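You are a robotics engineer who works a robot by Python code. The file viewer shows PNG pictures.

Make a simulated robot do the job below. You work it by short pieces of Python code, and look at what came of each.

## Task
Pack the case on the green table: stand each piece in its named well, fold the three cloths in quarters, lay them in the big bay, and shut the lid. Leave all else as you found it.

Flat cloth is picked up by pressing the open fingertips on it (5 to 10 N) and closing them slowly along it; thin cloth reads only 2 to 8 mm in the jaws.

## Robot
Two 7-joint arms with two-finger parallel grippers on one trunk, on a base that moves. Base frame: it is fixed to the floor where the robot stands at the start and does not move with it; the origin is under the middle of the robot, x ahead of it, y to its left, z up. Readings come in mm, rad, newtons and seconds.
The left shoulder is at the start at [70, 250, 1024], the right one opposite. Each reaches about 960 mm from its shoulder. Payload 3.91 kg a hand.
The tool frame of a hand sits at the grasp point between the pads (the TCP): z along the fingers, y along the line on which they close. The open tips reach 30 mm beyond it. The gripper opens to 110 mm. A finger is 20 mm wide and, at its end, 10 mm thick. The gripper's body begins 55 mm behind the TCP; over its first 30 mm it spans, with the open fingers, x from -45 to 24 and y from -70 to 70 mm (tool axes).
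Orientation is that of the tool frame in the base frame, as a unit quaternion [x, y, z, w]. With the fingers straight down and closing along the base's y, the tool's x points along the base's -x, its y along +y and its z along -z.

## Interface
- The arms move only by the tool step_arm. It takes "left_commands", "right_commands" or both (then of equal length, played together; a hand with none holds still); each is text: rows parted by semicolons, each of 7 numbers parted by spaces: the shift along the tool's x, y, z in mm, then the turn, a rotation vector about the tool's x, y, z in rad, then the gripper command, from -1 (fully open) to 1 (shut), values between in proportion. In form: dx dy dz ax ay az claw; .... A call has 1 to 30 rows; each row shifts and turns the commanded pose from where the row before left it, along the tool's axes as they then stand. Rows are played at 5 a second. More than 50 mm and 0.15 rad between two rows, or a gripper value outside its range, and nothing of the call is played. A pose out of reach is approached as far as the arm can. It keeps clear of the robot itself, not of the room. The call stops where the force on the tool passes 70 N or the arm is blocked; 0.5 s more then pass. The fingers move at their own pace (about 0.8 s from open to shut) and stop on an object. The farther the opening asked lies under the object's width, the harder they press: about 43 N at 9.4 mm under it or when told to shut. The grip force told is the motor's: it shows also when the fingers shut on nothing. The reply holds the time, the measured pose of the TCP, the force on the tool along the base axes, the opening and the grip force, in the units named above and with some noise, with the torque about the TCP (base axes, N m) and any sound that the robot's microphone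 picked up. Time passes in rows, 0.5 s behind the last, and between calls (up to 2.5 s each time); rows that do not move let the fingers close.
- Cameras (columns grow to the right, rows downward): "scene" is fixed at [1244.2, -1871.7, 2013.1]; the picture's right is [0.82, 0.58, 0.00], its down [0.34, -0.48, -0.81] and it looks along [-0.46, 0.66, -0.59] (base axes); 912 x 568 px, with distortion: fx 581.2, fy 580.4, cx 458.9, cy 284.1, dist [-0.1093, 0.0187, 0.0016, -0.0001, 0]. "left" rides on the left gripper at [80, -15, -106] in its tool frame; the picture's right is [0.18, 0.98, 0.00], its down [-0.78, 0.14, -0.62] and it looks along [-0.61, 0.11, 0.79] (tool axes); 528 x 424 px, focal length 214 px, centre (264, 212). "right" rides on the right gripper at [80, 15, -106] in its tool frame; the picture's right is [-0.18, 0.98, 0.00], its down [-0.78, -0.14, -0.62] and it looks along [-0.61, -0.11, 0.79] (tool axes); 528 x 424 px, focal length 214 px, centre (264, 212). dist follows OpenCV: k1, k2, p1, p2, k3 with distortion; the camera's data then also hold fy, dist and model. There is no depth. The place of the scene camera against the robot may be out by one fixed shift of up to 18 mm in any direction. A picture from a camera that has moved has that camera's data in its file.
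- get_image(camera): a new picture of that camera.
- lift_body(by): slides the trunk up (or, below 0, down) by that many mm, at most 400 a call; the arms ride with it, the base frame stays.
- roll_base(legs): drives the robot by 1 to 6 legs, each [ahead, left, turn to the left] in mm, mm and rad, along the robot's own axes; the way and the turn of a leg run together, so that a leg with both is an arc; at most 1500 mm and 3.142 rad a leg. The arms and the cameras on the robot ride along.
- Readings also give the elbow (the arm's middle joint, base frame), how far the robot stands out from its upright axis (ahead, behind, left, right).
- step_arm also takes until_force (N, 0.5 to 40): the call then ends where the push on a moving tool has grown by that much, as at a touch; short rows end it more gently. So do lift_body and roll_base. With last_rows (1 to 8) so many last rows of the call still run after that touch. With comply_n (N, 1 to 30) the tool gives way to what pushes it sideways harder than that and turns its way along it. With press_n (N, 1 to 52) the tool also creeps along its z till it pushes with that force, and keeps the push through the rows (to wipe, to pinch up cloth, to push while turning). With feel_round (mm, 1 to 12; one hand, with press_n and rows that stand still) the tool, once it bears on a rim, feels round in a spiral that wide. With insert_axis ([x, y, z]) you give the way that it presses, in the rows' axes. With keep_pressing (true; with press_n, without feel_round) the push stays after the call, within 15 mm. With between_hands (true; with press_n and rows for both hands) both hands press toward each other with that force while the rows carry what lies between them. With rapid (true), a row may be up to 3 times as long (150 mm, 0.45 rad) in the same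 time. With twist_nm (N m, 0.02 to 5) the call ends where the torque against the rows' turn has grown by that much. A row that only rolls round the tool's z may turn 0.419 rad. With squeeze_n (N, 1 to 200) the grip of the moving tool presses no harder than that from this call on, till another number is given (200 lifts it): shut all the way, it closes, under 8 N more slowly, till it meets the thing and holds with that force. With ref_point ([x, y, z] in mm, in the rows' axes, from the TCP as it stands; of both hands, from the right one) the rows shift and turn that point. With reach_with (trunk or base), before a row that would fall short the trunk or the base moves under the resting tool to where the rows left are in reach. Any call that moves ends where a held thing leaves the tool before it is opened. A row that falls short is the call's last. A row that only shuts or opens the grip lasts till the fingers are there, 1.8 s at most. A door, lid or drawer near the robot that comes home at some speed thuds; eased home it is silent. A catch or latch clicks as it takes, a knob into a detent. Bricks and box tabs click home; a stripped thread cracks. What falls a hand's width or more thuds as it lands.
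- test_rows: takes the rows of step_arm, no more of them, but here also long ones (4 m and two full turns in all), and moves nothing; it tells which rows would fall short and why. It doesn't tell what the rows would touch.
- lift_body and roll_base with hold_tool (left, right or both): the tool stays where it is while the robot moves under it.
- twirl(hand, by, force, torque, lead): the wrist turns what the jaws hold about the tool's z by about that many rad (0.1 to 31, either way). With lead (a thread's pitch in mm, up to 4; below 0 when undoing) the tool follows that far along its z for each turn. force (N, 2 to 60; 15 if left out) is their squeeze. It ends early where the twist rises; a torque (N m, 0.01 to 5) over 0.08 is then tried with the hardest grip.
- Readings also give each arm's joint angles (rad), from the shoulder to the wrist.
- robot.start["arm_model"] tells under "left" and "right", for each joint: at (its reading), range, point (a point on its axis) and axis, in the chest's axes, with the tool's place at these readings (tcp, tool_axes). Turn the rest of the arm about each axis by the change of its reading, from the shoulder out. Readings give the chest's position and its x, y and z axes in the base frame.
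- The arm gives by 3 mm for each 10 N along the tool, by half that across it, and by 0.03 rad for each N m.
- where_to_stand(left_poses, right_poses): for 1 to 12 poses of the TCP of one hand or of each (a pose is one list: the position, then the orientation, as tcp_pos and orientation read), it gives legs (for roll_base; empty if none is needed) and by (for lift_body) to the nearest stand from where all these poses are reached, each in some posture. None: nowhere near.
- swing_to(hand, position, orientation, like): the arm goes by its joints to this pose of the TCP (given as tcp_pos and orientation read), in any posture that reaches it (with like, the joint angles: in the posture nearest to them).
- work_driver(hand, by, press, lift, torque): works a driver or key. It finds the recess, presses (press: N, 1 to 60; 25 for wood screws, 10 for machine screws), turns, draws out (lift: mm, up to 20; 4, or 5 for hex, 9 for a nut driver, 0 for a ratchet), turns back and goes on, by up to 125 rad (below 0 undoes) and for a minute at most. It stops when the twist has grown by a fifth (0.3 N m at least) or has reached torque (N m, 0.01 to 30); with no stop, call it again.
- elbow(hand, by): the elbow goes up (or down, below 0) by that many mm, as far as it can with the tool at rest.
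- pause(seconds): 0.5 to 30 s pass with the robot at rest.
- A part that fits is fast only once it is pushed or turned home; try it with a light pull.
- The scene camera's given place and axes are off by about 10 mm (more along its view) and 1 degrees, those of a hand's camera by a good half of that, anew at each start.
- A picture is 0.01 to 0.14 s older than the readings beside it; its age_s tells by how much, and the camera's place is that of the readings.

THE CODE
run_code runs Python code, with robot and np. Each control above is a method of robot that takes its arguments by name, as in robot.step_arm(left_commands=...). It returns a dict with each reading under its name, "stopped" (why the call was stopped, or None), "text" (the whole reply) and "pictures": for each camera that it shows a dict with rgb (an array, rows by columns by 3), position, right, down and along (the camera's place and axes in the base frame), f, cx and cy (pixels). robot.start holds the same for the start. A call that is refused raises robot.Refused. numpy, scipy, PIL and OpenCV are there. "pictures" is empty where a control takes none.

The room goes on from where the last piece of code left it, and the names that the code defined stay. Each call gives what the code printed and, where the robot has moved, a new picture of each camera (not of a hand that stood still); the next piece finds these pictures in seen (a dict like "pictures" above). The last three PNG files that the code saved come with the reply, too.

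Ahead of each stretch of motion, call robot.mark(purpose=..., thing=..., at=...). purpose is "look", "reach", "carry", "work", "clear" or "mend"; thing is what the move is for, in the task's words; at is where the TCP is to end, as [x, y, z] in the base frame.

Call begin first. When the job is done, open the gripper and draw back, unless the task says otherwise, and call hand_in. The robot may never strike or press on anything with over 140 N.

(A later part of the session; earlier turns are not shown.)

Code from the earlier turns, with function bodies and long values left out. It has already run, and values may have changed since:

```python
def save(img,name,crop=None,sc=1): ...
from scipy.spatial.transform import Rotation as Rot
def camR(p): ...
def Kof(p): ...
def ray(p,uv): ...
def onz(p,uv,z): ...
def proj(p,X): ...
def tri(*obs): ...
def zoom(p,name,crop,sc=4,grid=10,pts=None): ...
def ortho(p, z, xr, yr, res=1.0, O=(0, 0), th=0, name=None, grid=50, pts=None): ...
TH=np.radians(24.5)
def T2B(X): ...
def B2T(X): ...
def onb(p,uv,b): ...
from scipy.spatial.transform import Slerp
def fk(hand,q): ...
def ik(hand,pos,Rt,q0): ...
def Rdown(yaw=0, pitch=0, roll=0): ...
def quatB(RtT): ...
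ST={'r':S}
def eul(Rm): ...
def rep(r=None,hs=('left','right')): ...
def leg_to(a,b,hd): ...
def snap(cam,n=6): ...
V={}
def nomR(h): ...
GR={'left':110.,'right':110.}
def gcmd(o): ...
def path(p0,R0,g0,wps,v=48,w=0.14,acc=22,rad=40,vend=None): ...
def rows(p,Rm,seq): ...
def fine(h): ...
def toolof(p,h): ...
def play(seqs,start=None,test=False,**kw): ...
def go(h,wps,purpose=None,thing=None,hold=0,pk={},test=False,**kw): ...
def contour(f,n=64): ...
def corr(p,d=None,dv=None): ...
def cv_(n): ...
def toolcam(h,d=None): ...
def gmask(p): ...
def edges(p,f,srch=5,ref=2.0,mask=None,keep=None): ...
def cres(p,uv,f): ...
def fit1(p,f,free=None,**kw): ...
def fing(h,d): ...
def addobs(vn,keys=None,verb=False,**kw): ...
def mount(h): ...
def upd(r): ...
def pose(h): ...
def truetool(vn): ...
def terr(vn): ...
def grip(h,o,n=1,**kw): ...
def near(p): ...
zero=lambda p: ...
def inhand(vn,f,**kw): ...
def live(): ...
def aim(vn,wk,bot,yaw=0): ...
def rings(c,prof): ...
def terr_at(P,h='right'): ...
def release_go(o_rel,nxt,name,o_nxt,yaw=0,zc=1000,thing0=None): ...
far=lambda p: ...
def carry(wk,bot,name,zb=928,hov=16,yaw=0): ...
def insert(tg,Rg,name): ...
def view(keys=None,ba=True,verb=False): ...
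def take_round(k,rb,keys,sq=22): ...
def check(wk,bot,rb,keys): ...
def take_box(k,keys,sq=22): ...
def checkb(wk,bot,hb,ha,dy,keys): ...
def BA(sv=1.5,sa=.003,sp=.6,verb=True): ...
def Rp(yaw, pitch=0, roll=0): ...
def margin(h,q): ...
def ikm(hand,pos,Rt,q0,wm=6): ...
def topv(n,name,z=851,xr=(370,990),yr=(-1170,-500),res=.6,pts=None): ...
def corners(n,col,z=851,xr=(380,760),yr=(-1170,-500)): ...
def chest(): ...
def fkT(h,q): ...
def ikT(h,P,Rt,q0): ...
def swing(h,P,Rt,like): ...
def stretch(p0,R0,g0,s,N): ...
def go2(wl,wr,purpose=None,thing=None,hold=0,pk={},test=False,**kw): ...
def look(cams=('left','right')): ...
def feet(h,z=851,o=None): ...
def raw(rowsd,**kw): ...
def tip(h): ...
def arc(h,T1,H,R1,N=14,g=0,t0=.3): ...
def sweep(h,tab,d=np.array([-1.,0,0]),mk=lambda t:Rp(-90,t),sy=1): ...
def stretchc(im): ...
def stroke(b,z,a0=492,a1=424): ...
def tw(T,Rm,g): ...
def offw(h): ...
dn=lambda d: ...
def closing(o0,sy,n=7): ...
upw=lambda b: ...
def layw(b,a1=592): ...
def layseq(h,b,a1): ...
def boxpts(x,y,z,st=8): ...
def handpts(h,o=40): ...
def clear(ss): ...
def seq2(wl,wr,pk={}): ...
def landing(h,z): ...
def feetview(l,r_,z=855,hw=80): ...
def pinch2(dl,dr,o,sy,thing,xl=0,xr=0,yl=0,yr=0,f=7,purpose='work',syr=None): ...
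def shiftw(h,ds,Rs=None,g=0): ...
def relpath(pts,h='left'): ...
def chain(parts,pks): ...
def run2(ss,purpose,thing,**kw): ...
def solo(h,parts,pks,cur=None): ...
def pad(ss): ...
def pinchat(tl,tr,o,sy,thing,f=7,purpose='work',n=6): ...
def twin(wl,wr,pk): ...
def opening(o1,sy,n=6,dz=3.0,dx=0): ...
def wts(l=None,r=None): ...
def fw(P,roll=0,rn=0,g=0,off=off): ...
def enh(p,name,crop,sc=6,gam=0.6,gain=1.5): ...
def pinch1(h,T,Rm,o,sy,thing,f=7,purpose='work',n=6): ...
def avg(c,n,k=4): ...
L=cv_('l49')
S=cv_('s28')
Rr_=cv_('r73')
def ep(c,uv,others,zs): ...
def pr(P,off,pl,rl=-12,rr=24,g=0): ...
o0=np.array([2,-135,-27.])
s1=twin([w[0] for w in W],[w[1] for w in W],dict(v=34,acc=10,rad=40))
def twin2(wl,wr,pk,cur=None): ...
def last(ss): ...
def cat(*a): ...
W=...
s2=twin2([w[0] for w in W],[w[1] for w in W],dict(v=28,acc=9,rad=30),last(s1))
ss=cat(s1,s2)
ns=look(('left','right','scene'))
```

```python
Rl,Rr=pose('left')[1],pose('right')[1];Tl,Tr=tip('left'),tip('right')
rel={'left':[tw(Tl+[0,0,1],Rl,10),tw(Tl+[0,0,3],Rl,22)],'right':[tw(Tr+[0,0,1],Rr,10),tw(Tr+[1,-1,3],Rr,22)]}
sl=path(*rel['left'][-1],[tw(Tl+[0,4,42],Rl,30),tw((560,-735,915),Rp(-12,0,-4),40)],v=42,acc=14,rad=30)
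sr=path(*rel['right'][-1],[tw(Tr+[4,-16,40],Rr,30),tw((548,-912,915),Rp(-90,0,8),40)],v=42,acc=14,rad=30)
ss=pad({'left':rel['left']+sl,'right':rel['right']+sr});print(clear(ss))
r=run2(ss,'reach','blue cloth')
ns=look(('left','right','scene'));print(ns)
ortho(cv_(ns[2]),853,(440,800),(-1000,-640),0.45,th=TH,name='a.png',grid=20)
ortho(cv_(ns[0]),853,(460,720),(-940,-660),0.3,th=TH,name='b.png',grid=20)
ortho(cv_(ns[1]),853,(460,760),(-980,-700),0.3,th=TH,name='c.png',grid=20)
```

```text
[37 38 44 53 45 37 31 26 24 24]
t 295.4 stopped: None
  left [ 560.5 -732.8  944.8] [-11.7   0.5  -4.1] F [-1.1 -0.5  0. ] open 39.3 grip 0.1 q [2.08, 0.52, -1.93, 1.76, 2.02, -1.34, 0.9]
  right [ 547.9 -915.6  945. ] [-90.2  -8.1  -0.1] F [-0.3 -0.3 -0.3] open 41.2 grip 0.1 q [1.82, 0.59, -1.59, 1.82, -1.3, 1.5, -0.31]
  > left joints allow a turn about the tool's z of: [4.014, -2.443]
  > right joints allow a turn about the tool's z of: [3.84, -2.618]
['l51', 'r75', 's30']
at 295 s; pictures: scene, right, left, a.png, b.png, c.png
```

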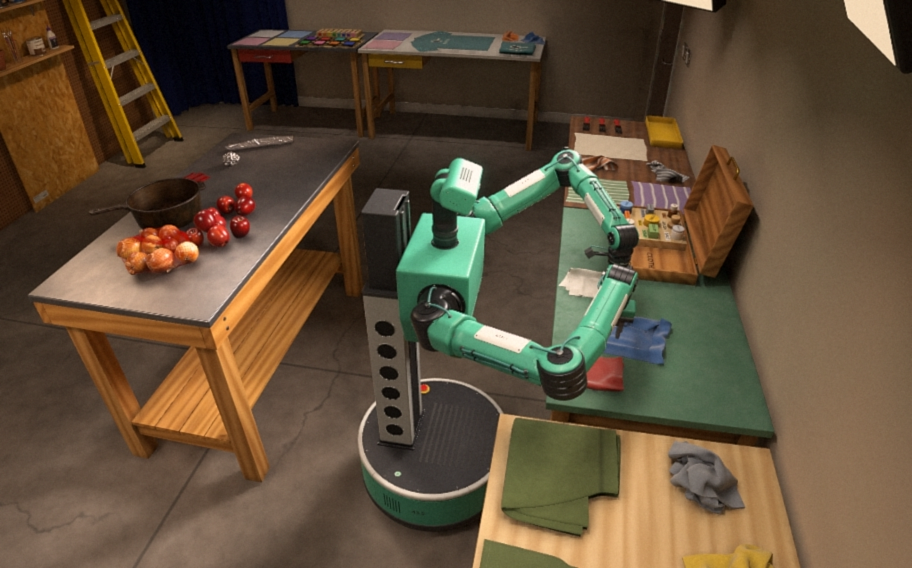

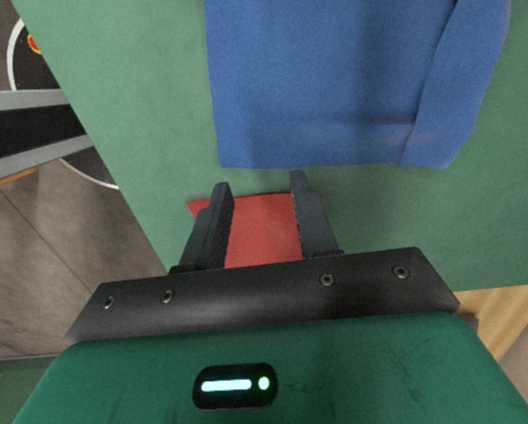

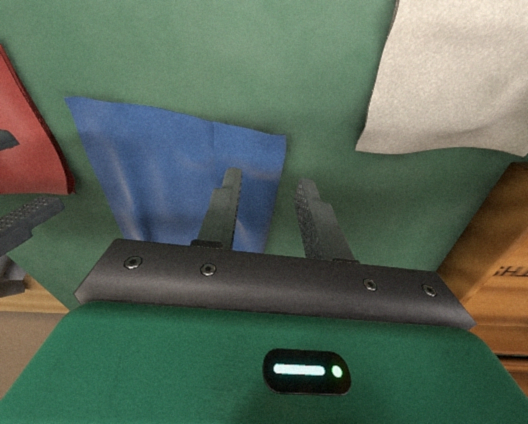

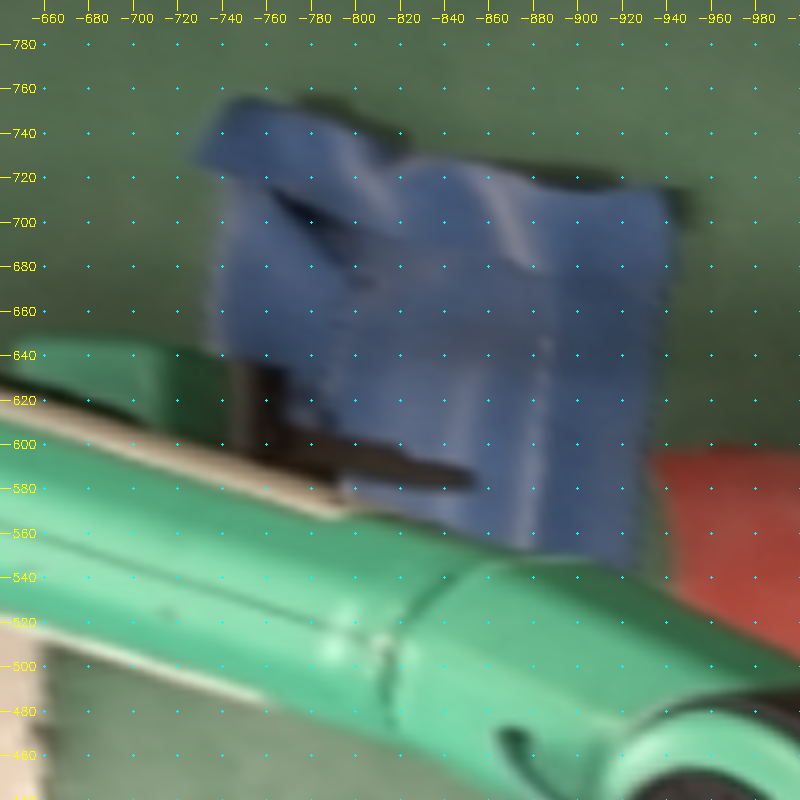

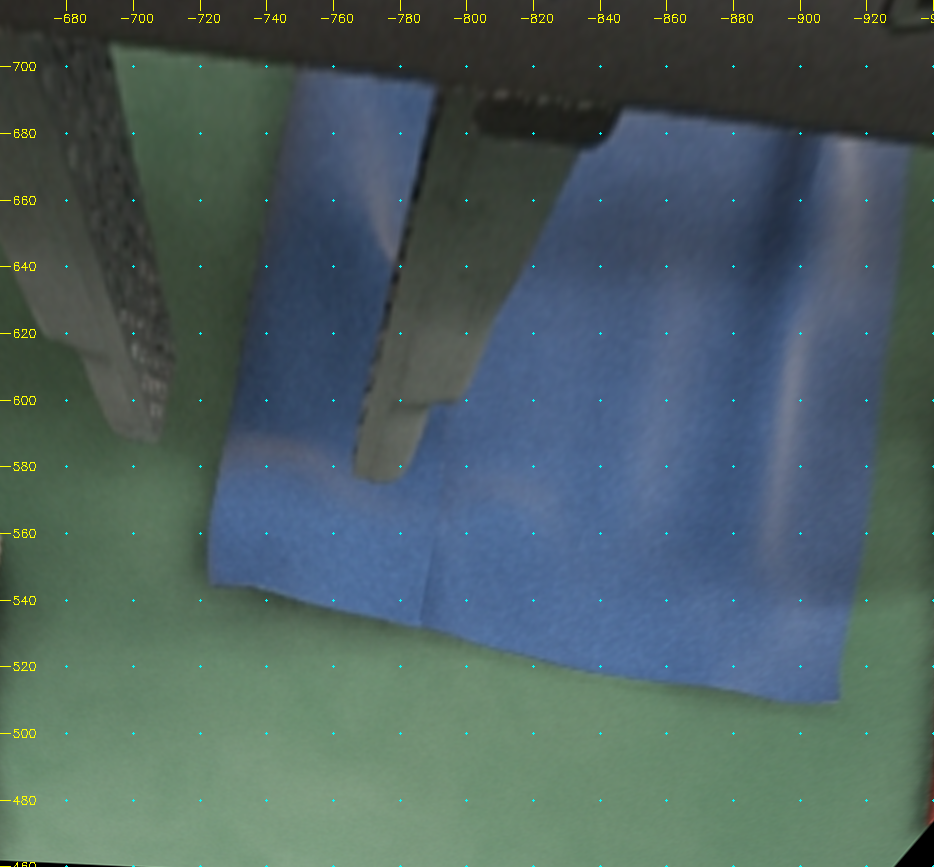

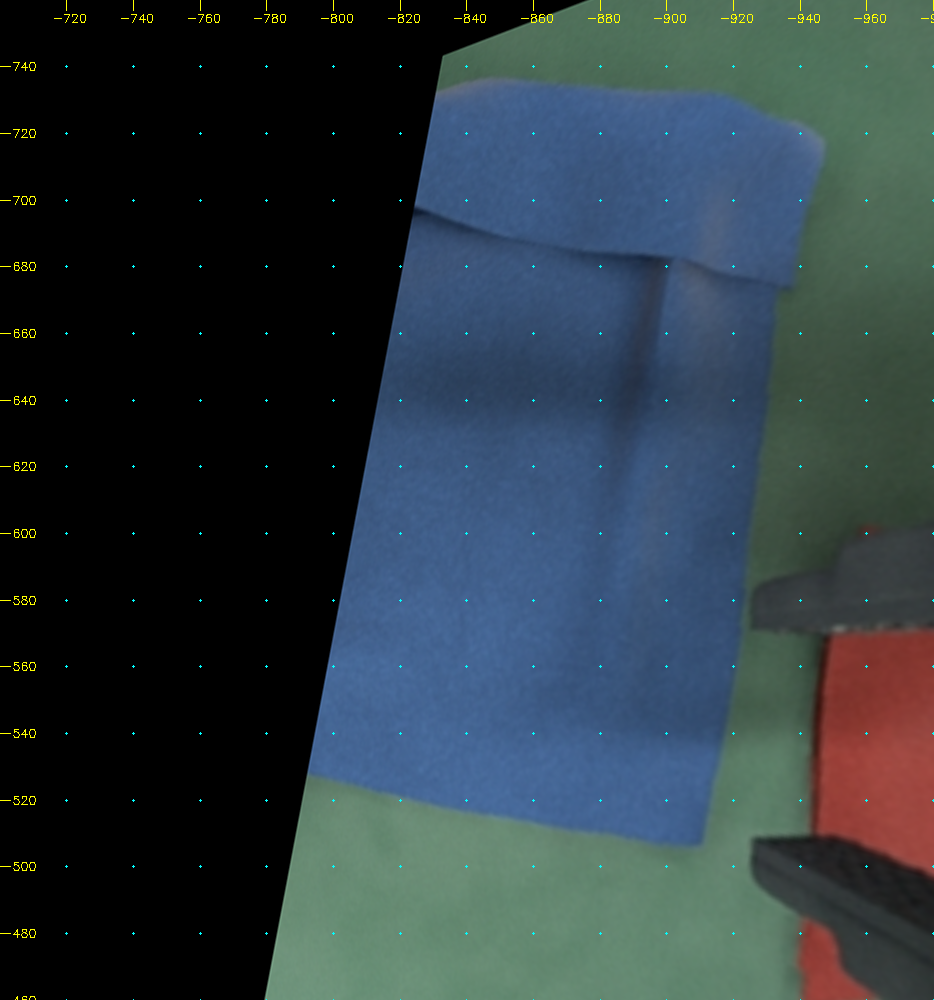

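```python
enh(V['r74'],'a.png',(0,0,320,120),4,0.8,1.5)
enh(V['s29'],'b.png',(585,295,665,360),12,0.8,1.4)
enh(avg('left','l51'),'c.png',(150,90,330,260),6,0.8,1.5)
for leanR in (30,40):
  for RLx,nm in ((Rdown(-90,0),'y-90'),(Rdown(-90,12),'y-90 p12'),(Rdown(-60,0),'y-60'),(Rdown(-120,0),'y-120'),(Rp(0,-15,-10),'y0')):
    RR=Rdown(-100,-leanR)
    print(leanR,nm,clear({'left':[tw((598,-825,857),RLx,0)],'right':[tw((560,-924,862),RR,0)]}))
```

```text
30 y-90 [24]
30 y-90 p12 [55]
30 y-60 [6]
30 y-120 [19]
30 y0 [31]
40 y-90 [50]
40 y-90 p12 [82]
40 y-60 [25]
40 y-120 [45]
40 y0 [58]
at 295 s; pictures: a.png, b.png, c.png
```

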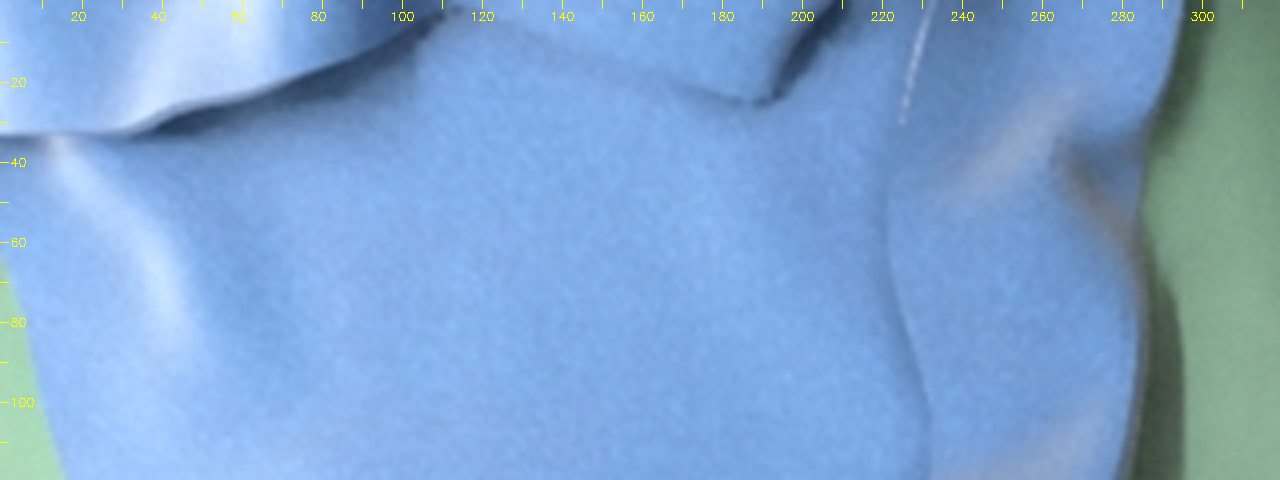

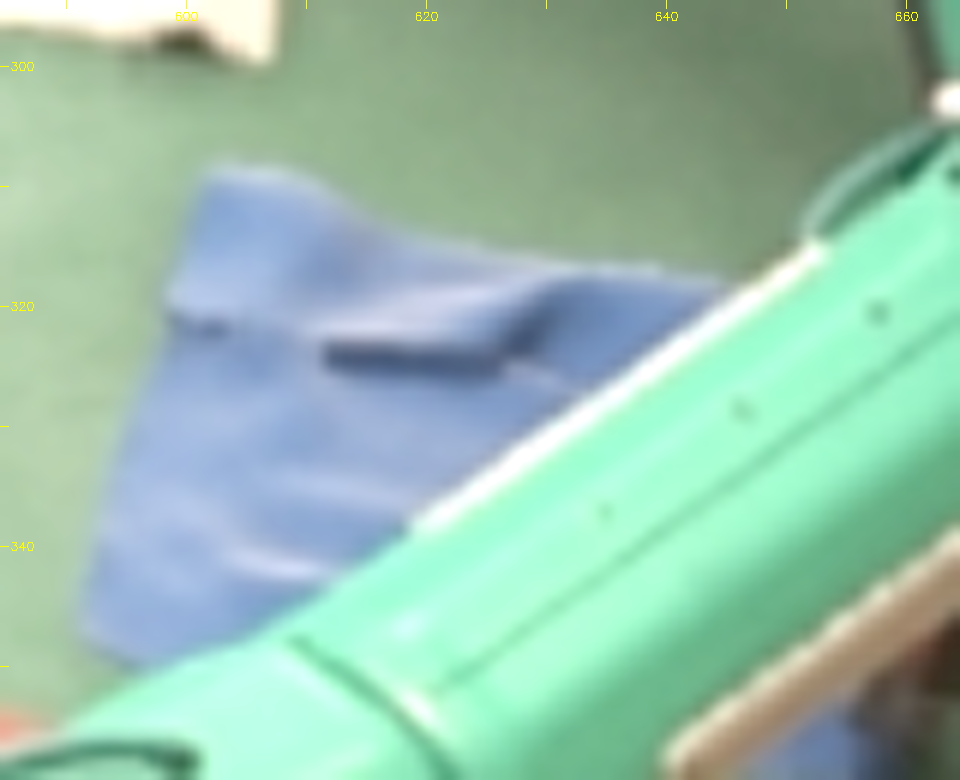

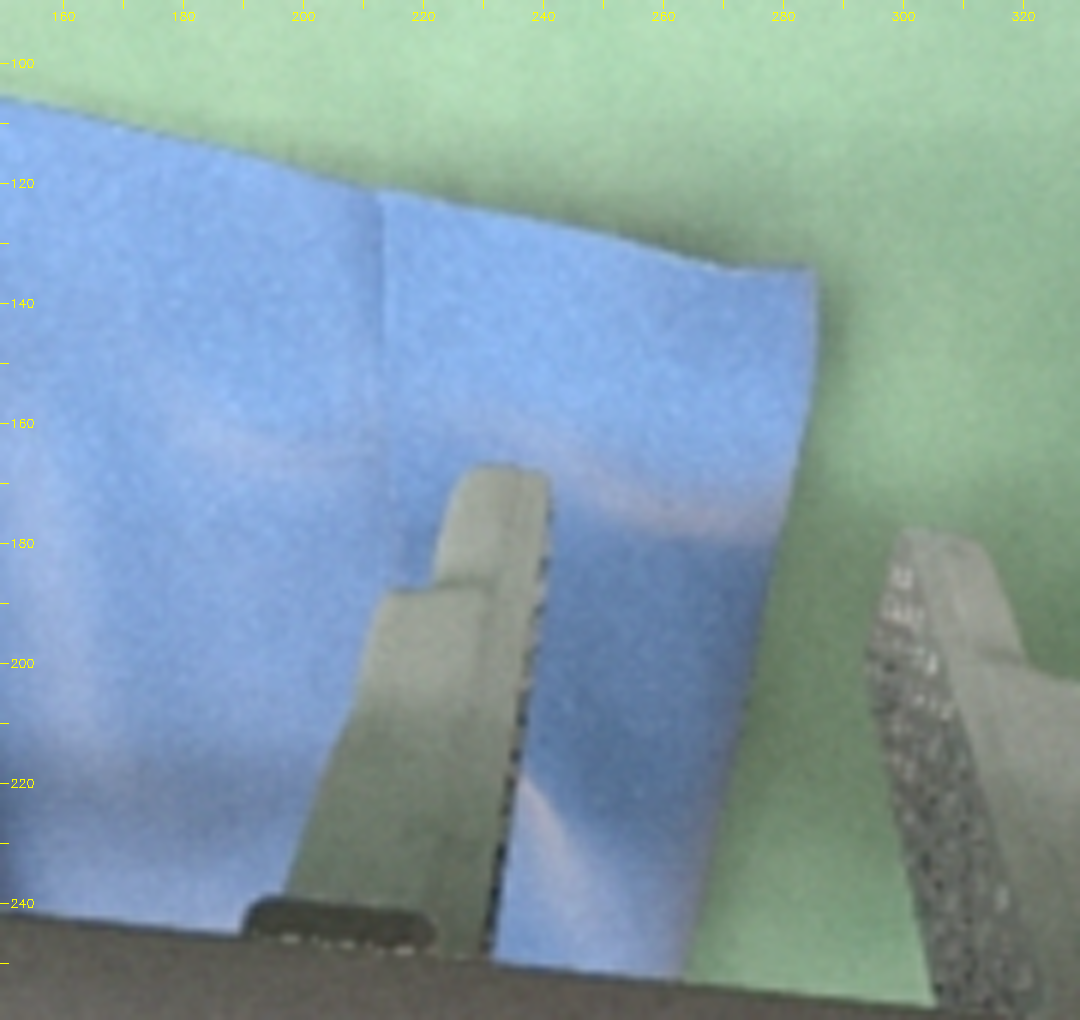

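```python
RR=Rdown(-100,-20);TC=np.array([542,-900.,857.])
print(clear({'left':[(*pose('left'),40)]*2,'right':[tw(TC-RR[:,2]*30,RR,40),tw(TC,RR,40)]}))
for lean in (32,38,44):
  for RLx in (Rp(-10,-15,0),Rp(-10,-22,0)):
    print(lean,clear({'left':[tw((598,-818,885),RLx,0),tw((598,-818,858),RLx,0)],'right':[tw((561,-904,862),Rdown(-100,-lean),0)]*2}),np.round(ikT('left',tw((598,-818,858),RLx,0)[0],RLx,ST['r']['left_joint angles'])[0],2).tolist())
```

```text
[57 45]
32 [3 4] [1.89, 0.19, -1.95, 1.31, 2.18, -1.51, 0.8]
32 [6 8] [1.92, 0.13, -2.07, 1.2, 2.37, -1.55, 0.68]
38 [19 21] [1.89, 0.19, -1.95, 1.31, 2.18, -1.51, 0.8]
38 [22 24] [1.92, 0.13, -2.07, 1.2, 2.37, -1.55, 0.68]
44 [36 37] [1.89, 0.19, -1.95, 1.31, 2.18, -1.51, 0.8]
44 [38 40] [1.92, 0.13, -2.07, 1.2, 2.37, -1.55, 0.68]
at 295 s; pictures: none, as the robot has not moved
```

```python
T=TC;Rm=RR
s=path(*pose('right'),40,[tw(T-Rm[:,2]*22,Rm,40)],v=24,acc=12,vend=16)+[tw(T-Rm[:,2]*d,Rm,40) for d in (10,4,2)];s+=[s[-1]]*4
robot.mark(purpose='reach',thing='blue cloth',at=[float(x) for x in T2B(s[-1][0])])
print(len(s))
r=play({'right':s[:-7]});rep(r,('right',))
ns=look(('right',));ortho(cv_(ns[0]),853,(470,620),(-980,-840),0.25,th=TH,name='a.png',grid=20,pts=landing('right',854)[0])
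```

```text
10
t 296.5 stopped: None
  right [ 538.9 -917.2  905.8] [-99.6 -19.9   0.3] F [-0.5 -0.6 -0.3] open 41.2 grip 0.0 q [1.72, 0.71, -1.58, 1.95, -1.4, 1.26, -0.15]
  > right joints allow a turn about the tool's z of: [3.142, -2.793]
at 296 s; pictures: scene, right, a.png
```

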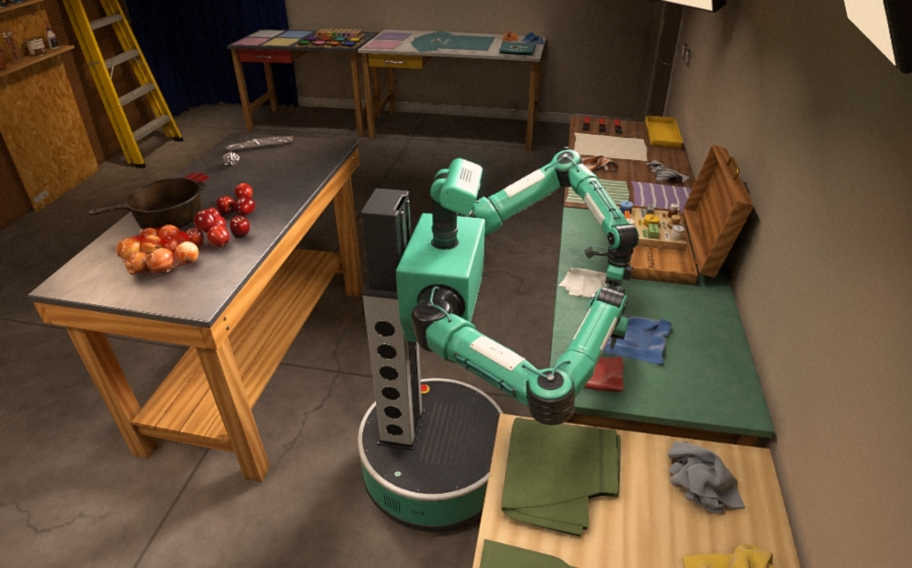

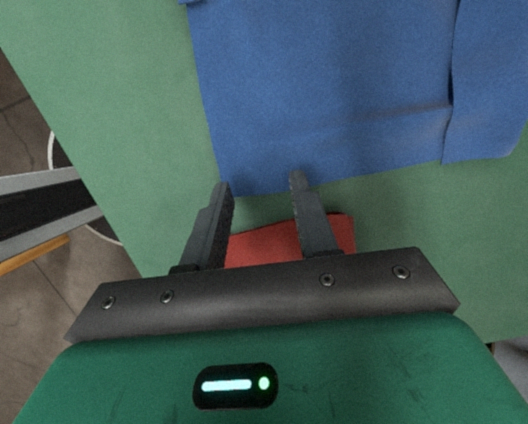

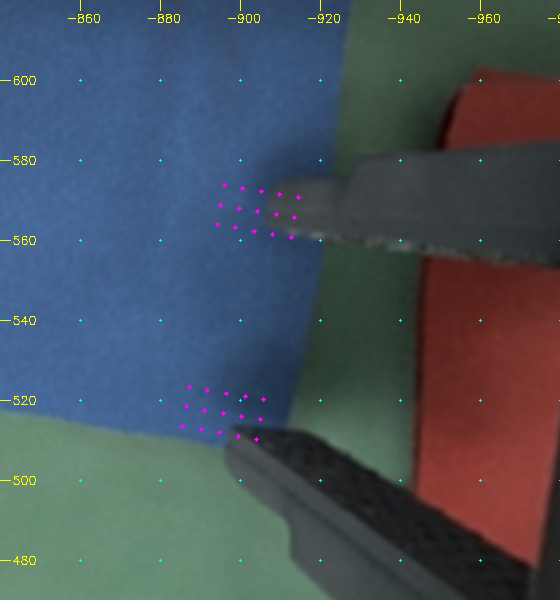

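```python
r=pinch1('right',TC+[0,-2,0],RR,40,20,'blue cloth',purpose='reach')
ns=look(('left','right'));print(ns,tip('right').round(1))
ortho(cv_(ns[0]),853,(460,720),(-940,-660),0.3,th=TH,name='b.png',grid=20)
```

```text
t 298.0 stopped: None
  right [ 540.5 -911.3  885.3] [-100.1  -20.1   -0.2] F [-0.2 -0.6  7.2] open 40.3 grip 0.1 q [1.68, 0.7, -1.59, 1.94, -1.43, 1.24, -0.14]
  > right joints allow a turn about the tool's z of: [3.142, -2.793]
t 299.9 stopped: None
  right [ 559.7 -914.2  885.4] [-100.1  -19.8   -0.2] F [-2.1 -0.8  7.1] open 2.3 grip 35.5 q [1.67, 0.68, -1.59, 1.88, -1.42, 1.25, -0.19]
  > right joints allow a turn about the tool's z of: [3.665, -2.793]
['l52', 'r77'] [ 561.4 -904.1  857.2]
at 300 s; pictures: scene, right, b.png
```

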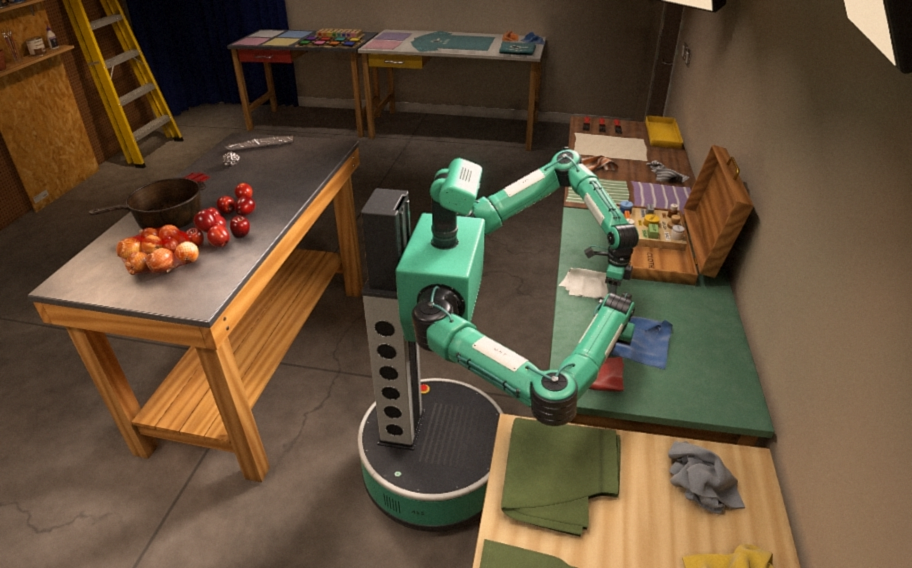

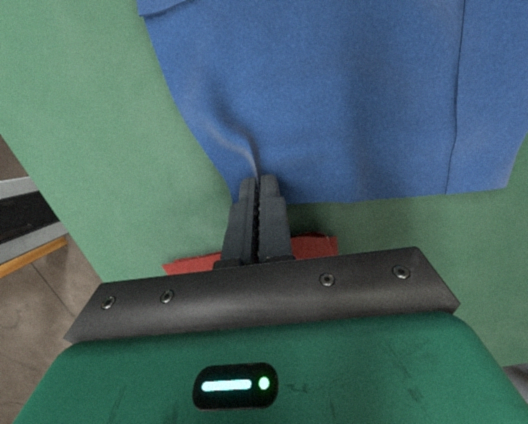

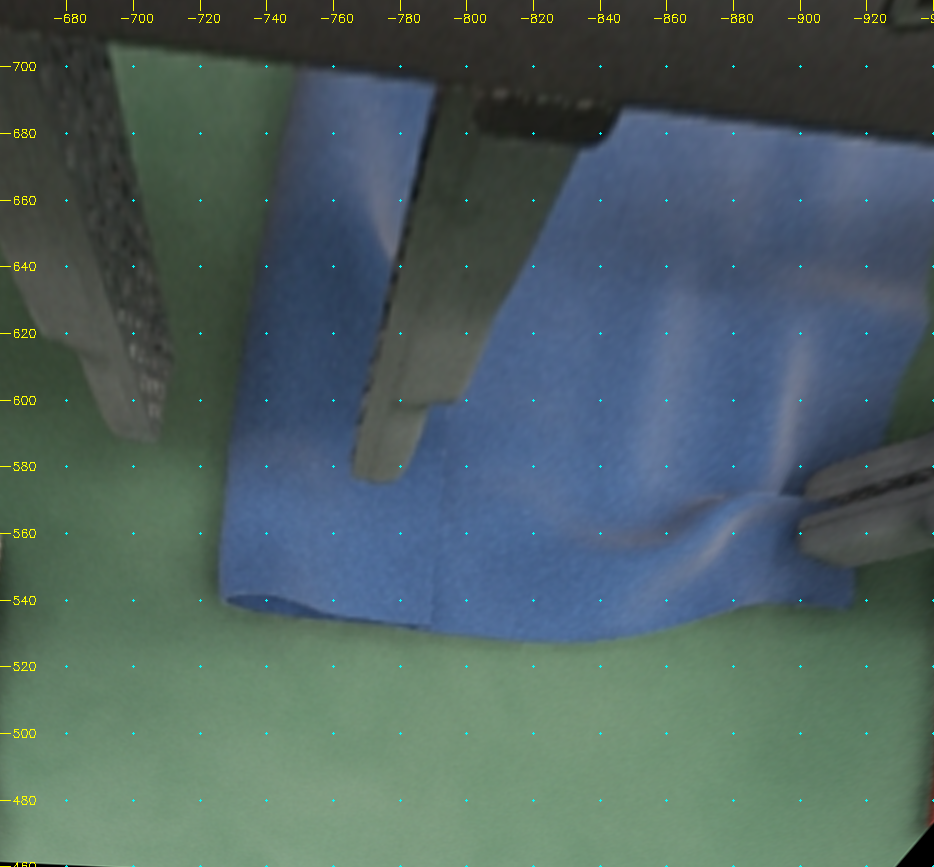

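```python
RS=Rp(-10,-15,0);RR2=Rdown(-100,-44);Tr=tip('right')
sl=path(*pose('left'),40,[tw((580,-770,908),Rp(-11,-7,-2),15),tw((597,-818,888),RS,0),tw((597,-819,858.5),RS,0)],v=24,acc=10,rad=22,vend=6)
sr=path(*pose('right'),0,[tw(Tr+[0,-3,7],RR2,0)],v=30,acc=14,w=0.14)
ss=pad({'left':sl,'right':sr});print(len(sl),len(sr),clear(ss));play(ss,test=True)
robot.mark(purpose='work',thing='blue cloth',at=[float(x) for x in T2B(sl[-1][0])]);r=play(ss);rep(r)
ns=look(('left','right'));print(ns,tip('left').round(1))
enh(avg('left',ns[0]),'a.png',(150,0,480,260),3,0.8,1.5)
```

```text
8 5 [48 54 58 59 49 39 39 39]
every row is in reach
t 302.6 stopped: None
  left [ 605.2 -819.   887.8] [-10.6 -14.6  -2.5] F [-1.2 -0.4  0.3] open 0.0 grip 33.1 q [1.9, 0.19, -1.95, 1.33, 2.18, -1.5, 0.8]
  right [ 558.8 -929.5  884.7] [-99.6 -44.5   0.6] F [-0.5 -0.6  5.2] open 2.3 grip 34.3 q [1.48, 0.89, -1.45, 1.98, -1.36, 0.89, -0.38]
  > left joints allow a turn about the tool's z of: [3.84, -2.443]
  > right joints allow a turn about the tool's z of: [4.363, -2.618]
['l53', 'r78'] [ 597.6 -818.9  858.8]
at 303 s; pictures: scene, right, left, a.png
```

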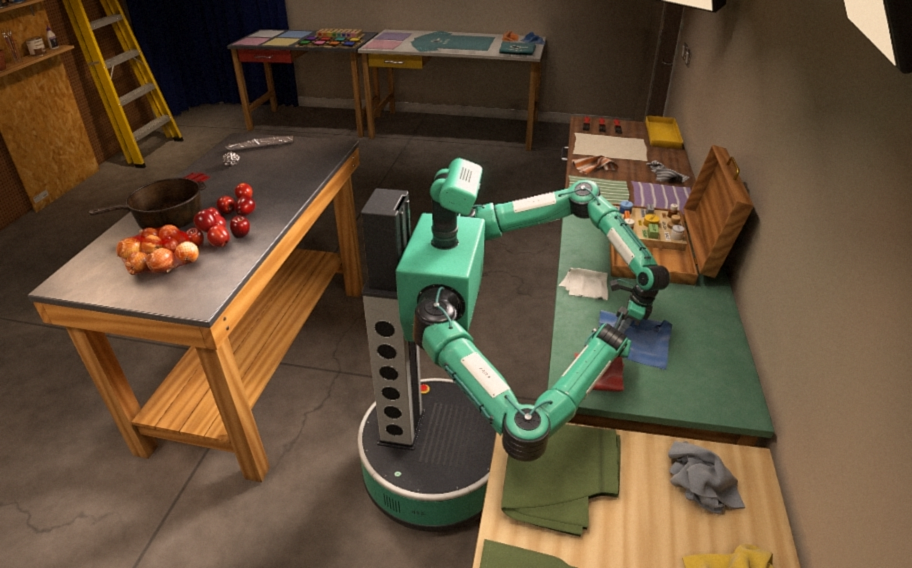

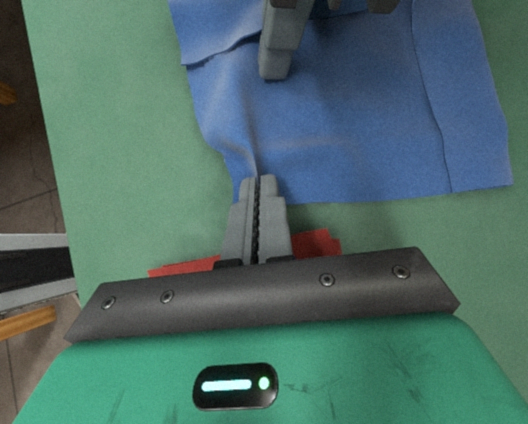

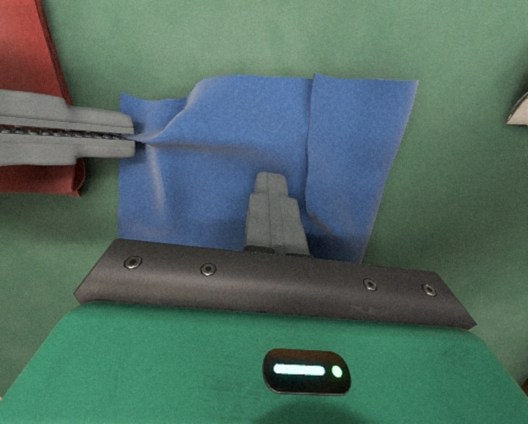

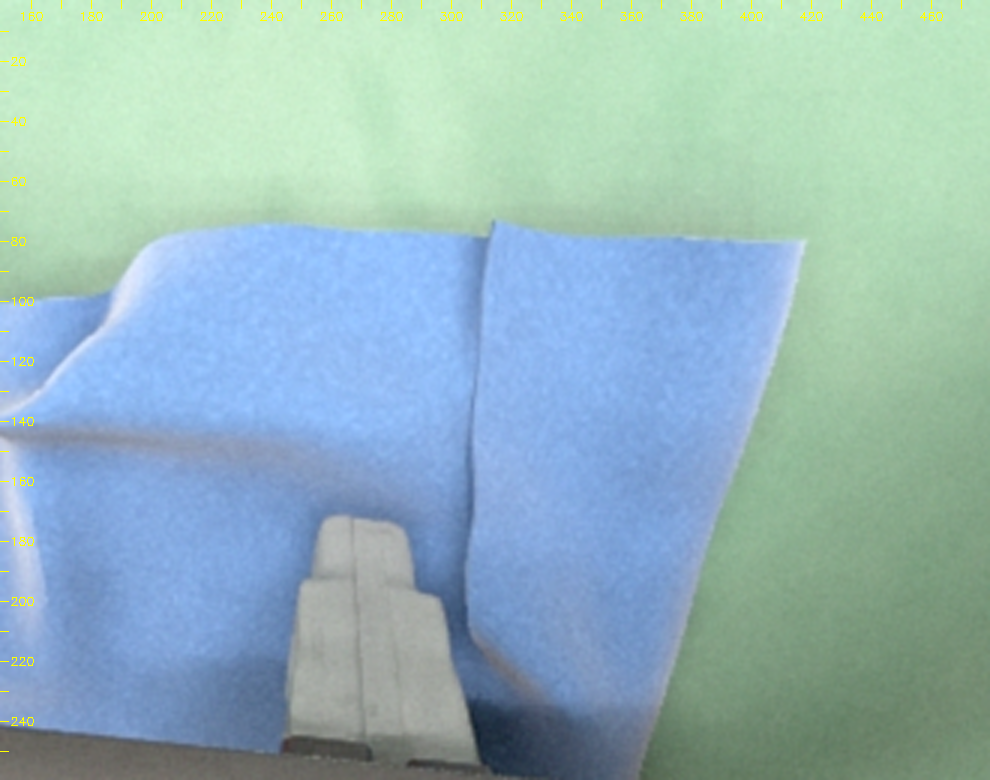

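```python
r=ST['r'];F=B2T(r['right_contact_force']);M=B2T(r['right_moment']);print(F.round(1),M.round(3),'lever',(np.cross(F,M)/(F@F)*1000).round(),'elbow',B2T(r['right_elbow']).round(),tip('right').round(1))
```

```text
[-0.5 -0.6  5.2] [ 0.1 -0.1 -0. ] lever [24. 14.  4.] elbow [  345. -1379.  1001.] [ 562.6 -908.9  863.3]
at 303 s; pictures: none, as the robot has not moved
```

```python
r=go('left',[tw((597,-778,858.3),RS,0),tw((586,-725,858.3),RS,0),tw((580,-678,858.5),RS,0),tw((582,-664,872),RS,0),tw((580,-668,905),Rp(-10,-6),20)],'work','blue cloth',pk=dict(v=17,acc=8,rad=14))
ns=look(('left','right','scene'));print(ns)
ortho(cv_(ns[0]),853,(460,720),(-900,-600),0.3,th=TH,name='a.png',grid=20)
ortho(cv_(ns[2]),853,(440,800),(-1000,-600),0.45,th=TH,name='b.png',grid=20)
```

```text
t 306.1 stopped: None
  left [ 582.7 -668.1  933.7] [-9.9 -6.1 -1.4] F [-1.  -0.7  0.3] open 19.6 grip 0.2 q [2.04, 0.57, -1.97, 1.66, 2.04, -1.47, 0.77]
  > left joints allow a turn about the tool's z of: [3.84, -2.443]
['l54', 'r79', 's31']
at 306 s; pictures: scene, left, a.png, b.png
```

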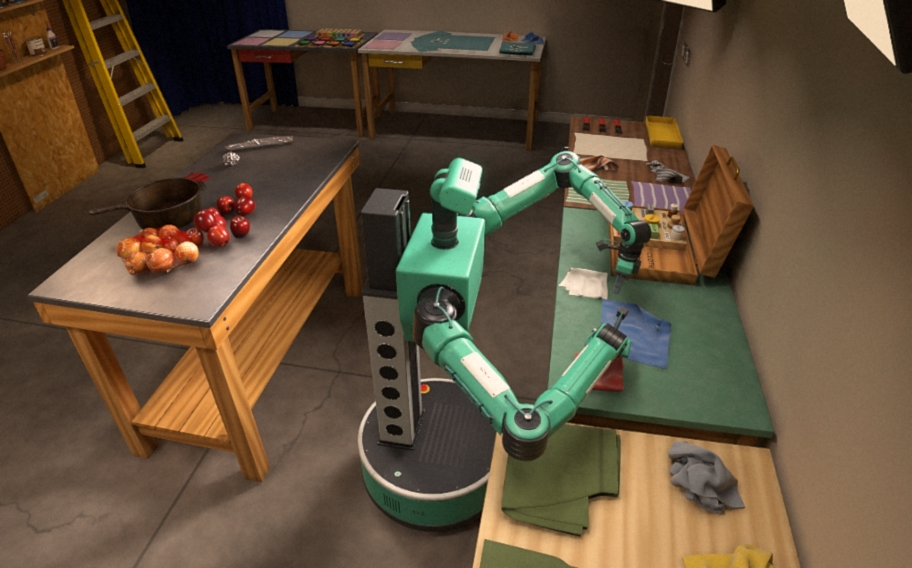

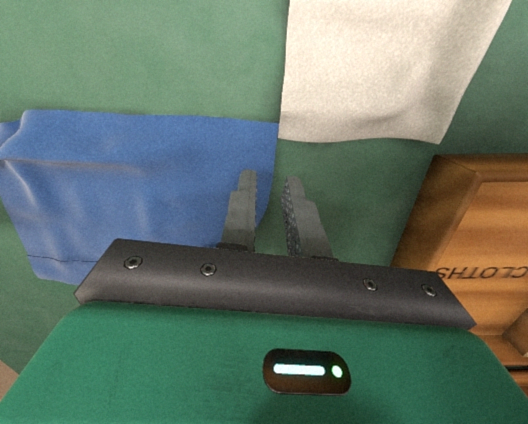

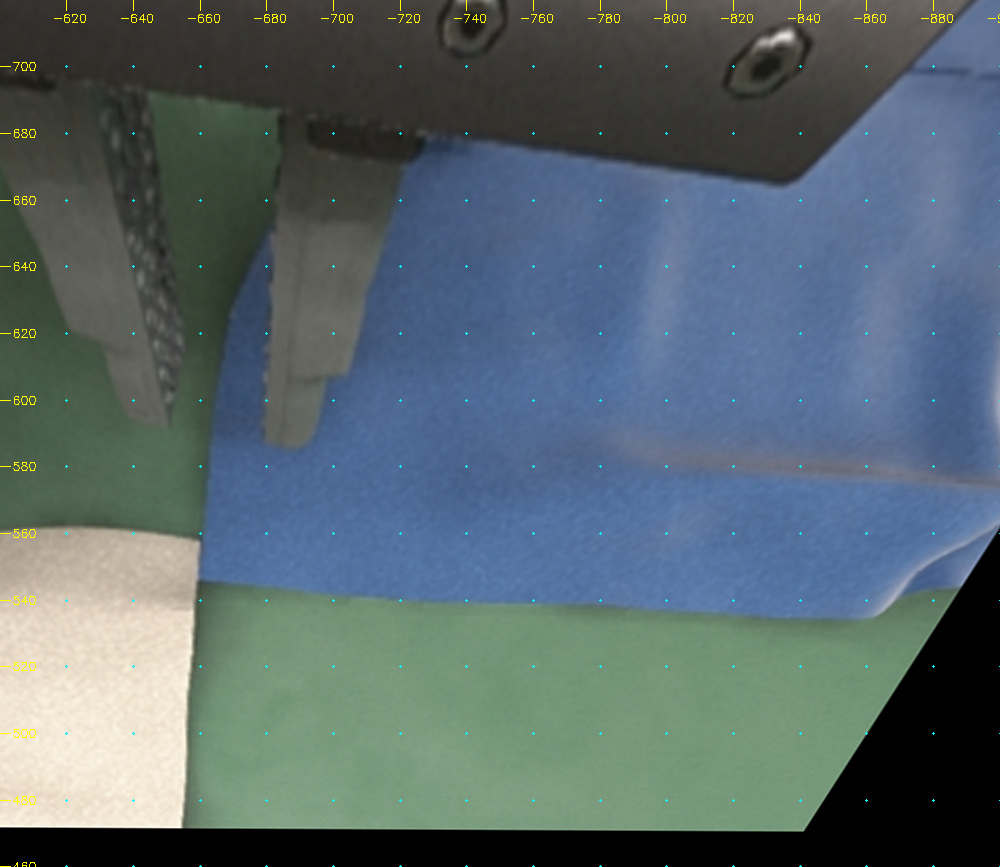

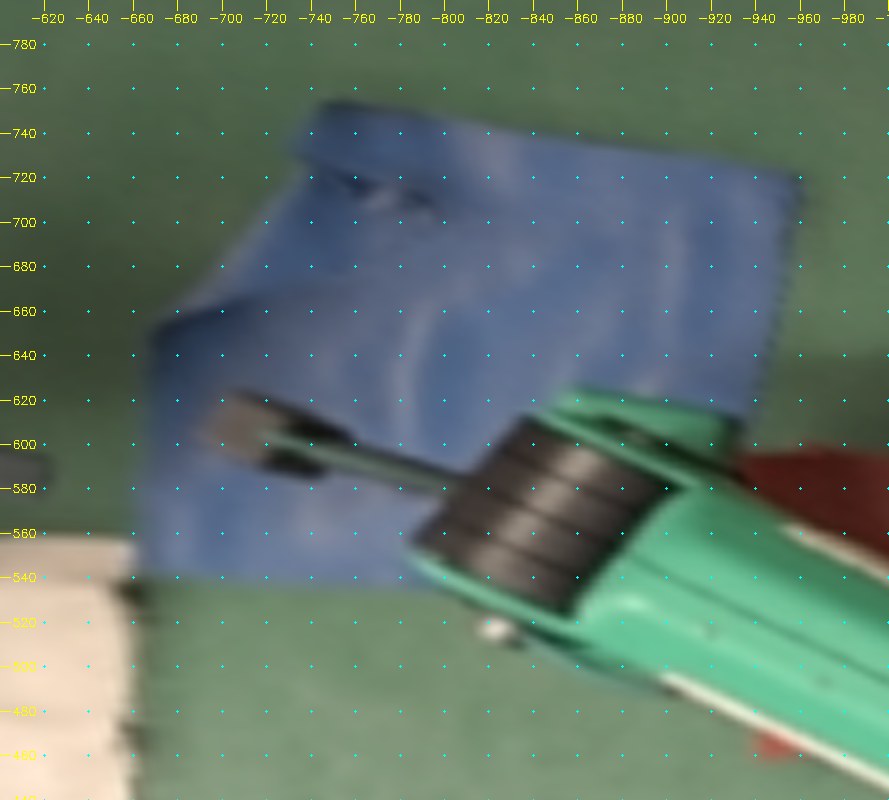

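```python
RL=Rdown(-94,0);TD=np.array([579.5,-678,854.])
r=go('left',[tw(TD+[0,0,22],RL,40)],'reach','blue cloth',pk=dict(v=44,acc=18,w=0.145))
ns=look(('left',));ortho(cv_(ns[0]),853,(500,680),(-780,-600),0.25,th=TH,name='a.png',grid=20,pts=landing('left',854)[0])
```

```text
t 309.0 stopped: None
  left [ 579.9 -678.3  906.4] [-94.1  -0.3   0. ] F [-0.9 -0.3  0.2] open 40.7 grip 0.0 q [1.93, 0.61, -1.85, 1.75, 1.84, -1.45, -0.58]
  > left joints allow a turn about the tool's z of: [2.443, -3.84]
at 309 s; pictures: scene, left, a.png
```

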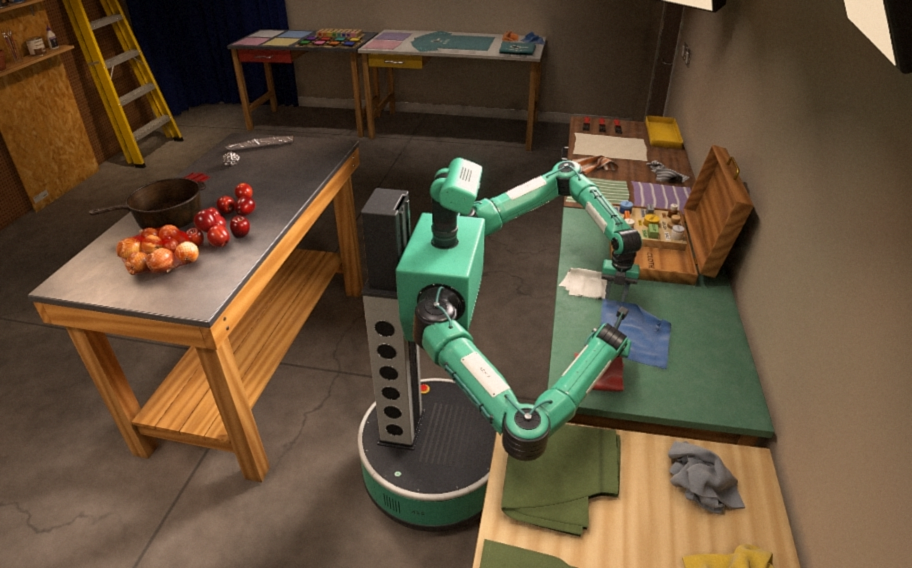

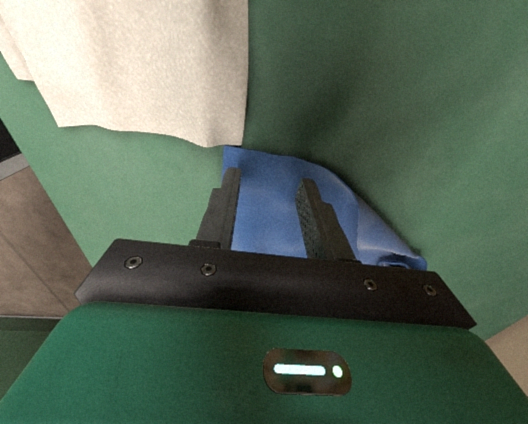

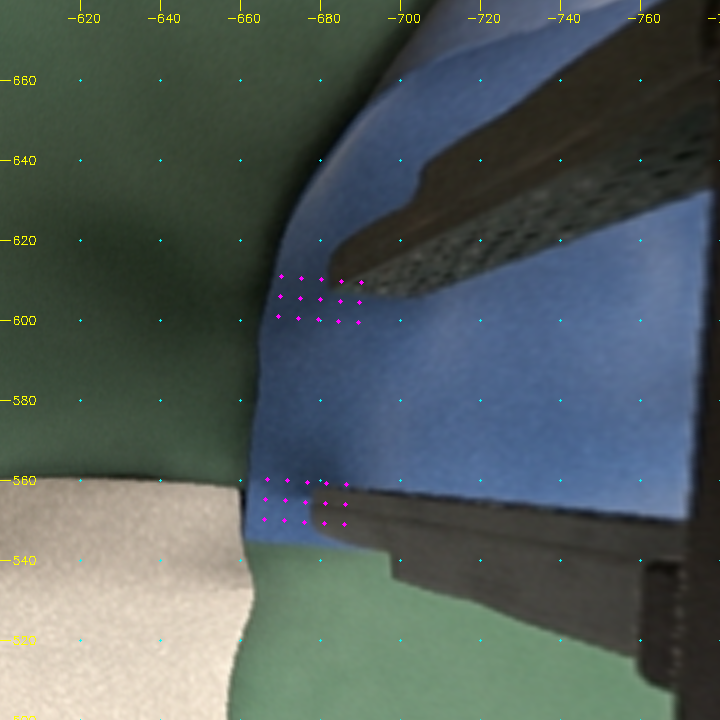

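```python
r=pinch1('left',TD+[-0.5,-1,0],RL,40,20,'blue cloth',purpose='reach')
print(tip('left').round(1),tip('right').round(1),np.linalg.norm(tip('left')-tip('right')).round(1))
wl=[tw((601,-682,885),Rp(-93,0,0),0),tw((650,-686,1020),Rp(-91,6,0),0),tw((700,-686,1122),Rp(-90,12,0),0)]
wr=[tw((572,-908,888),Rp(-98,0,38),0),tw((640,-914,1020),Rp(-93,6,20),0),tw((700,-914,1122),Rp(-90,12,8),0)]
ss=twin2(wl,wr,dict(v=30,acc=9,rad=40));print(len(ss['left']),clear(ss))
print([round(float(np.linalg.norm((a[0]+a[1][:,2]*30)-(b[0]+b[1][:,2]*30)))) for a,b in zip(ss['left'],ss['right'])])
play(ss,test=True)
```

```text
t 310.6 stopped: None
  left [ 579.3 -678.9  884.3] [-94.    0.1   0.2] F [-0.9  0.7  7.1] open 39.5 grip 0.0 q [1.89, 0.61, -1.86, 1.76, 1.8, -1.42, -0.56]
  > left joints allow a turn about the tool's z of: [2.443, -3.84]
t 312.4 stopped: None
  left [ 598.5 -680.5  884.5] [-94.    0.1  -0. ] F [-2.8 -0.4  6.7] open 2.5 grip 29.0 q [1.87, 0.59, -1.85, 1.69, 1.81, -1.43, -0.61]
  > left joints allow a turn about the tool's z of: [2.269, -3.84]
[ 598.5 -680.6  854.5] [ 562.1 -908.5  863.5] 231.0
13 [188 179 168 158 149 140 131 123 116 108 103  99  98]
[230, 229, 228, 228, 228, 228, 228, 228, 228, 228, 228, 228, 228]
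every row is in reach
at 312 s; pictures: scene, left
```

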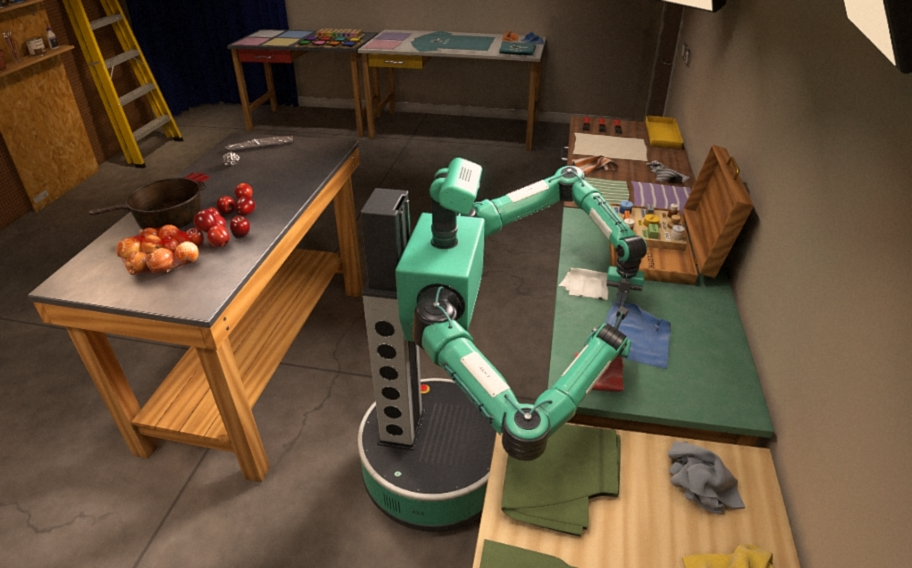

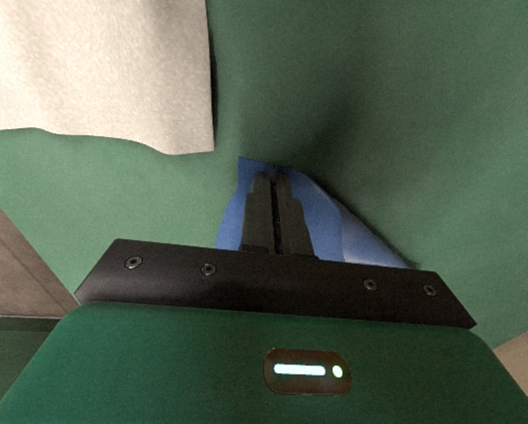

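```python
wl=[tw((601,-682,885),Rp(-93,0,0),0),tw((650,-684,1010),Rp(-91,6,0),0),tw((700,-684,1105),Rp(-90,12,0),0)]
wr=[tw((572,-909,888),Rp(-98,0,38),0),tw((640,-916,1010),Rp(-93,6,22),0),tw((700,-917,1105),Rp(-90,12,12),0)]
ss=twin2(wl,wr,dict(v=30,acc=9,rad=40))
r=run2(ss,'work','blue cloth')
ns=look(('left','right','scene'));print(ns)
enh(avg('scene',ns[2]),'a.png',(610,230,740,380),7,0.8,1.3)
enh(avg('left',ns[0]),'b.png',(120,30,420,260),3,0.8,1.5)
enh(avg('right',ns[1]),'c.png',(100,0,440,260),3,0.8,1.5)
```

```text
t 315.1 stopped: None
  left [ 693.8 -683.6 1131.6] [-90.1  -0.2  11.9] F [-0.9 -0.3 -0.2] open 2.3 grip 28.4 q [2.12, 0.39, -1.72, 1.18, 1.86, -1.68, -0.81]
  right [ 695.6 -921.9 1131.3] [-90.1 -11.9  11.4] F [-0.1 -0.4  0.1] open 2.3 grip 35.2 q [1.99, 0.39, -1.49, 1.19, -1.32, 1.65, -0.67]
  > left joints allow a turn about the tool's z of: [2.094, -4.014]
  > right joints allow a turn about the tool's z of: [4.014, -2.269]
['l56', 'r80', 's32']
at 316 s; pictures: scene, right, left, a.png, b.png, c.png
```

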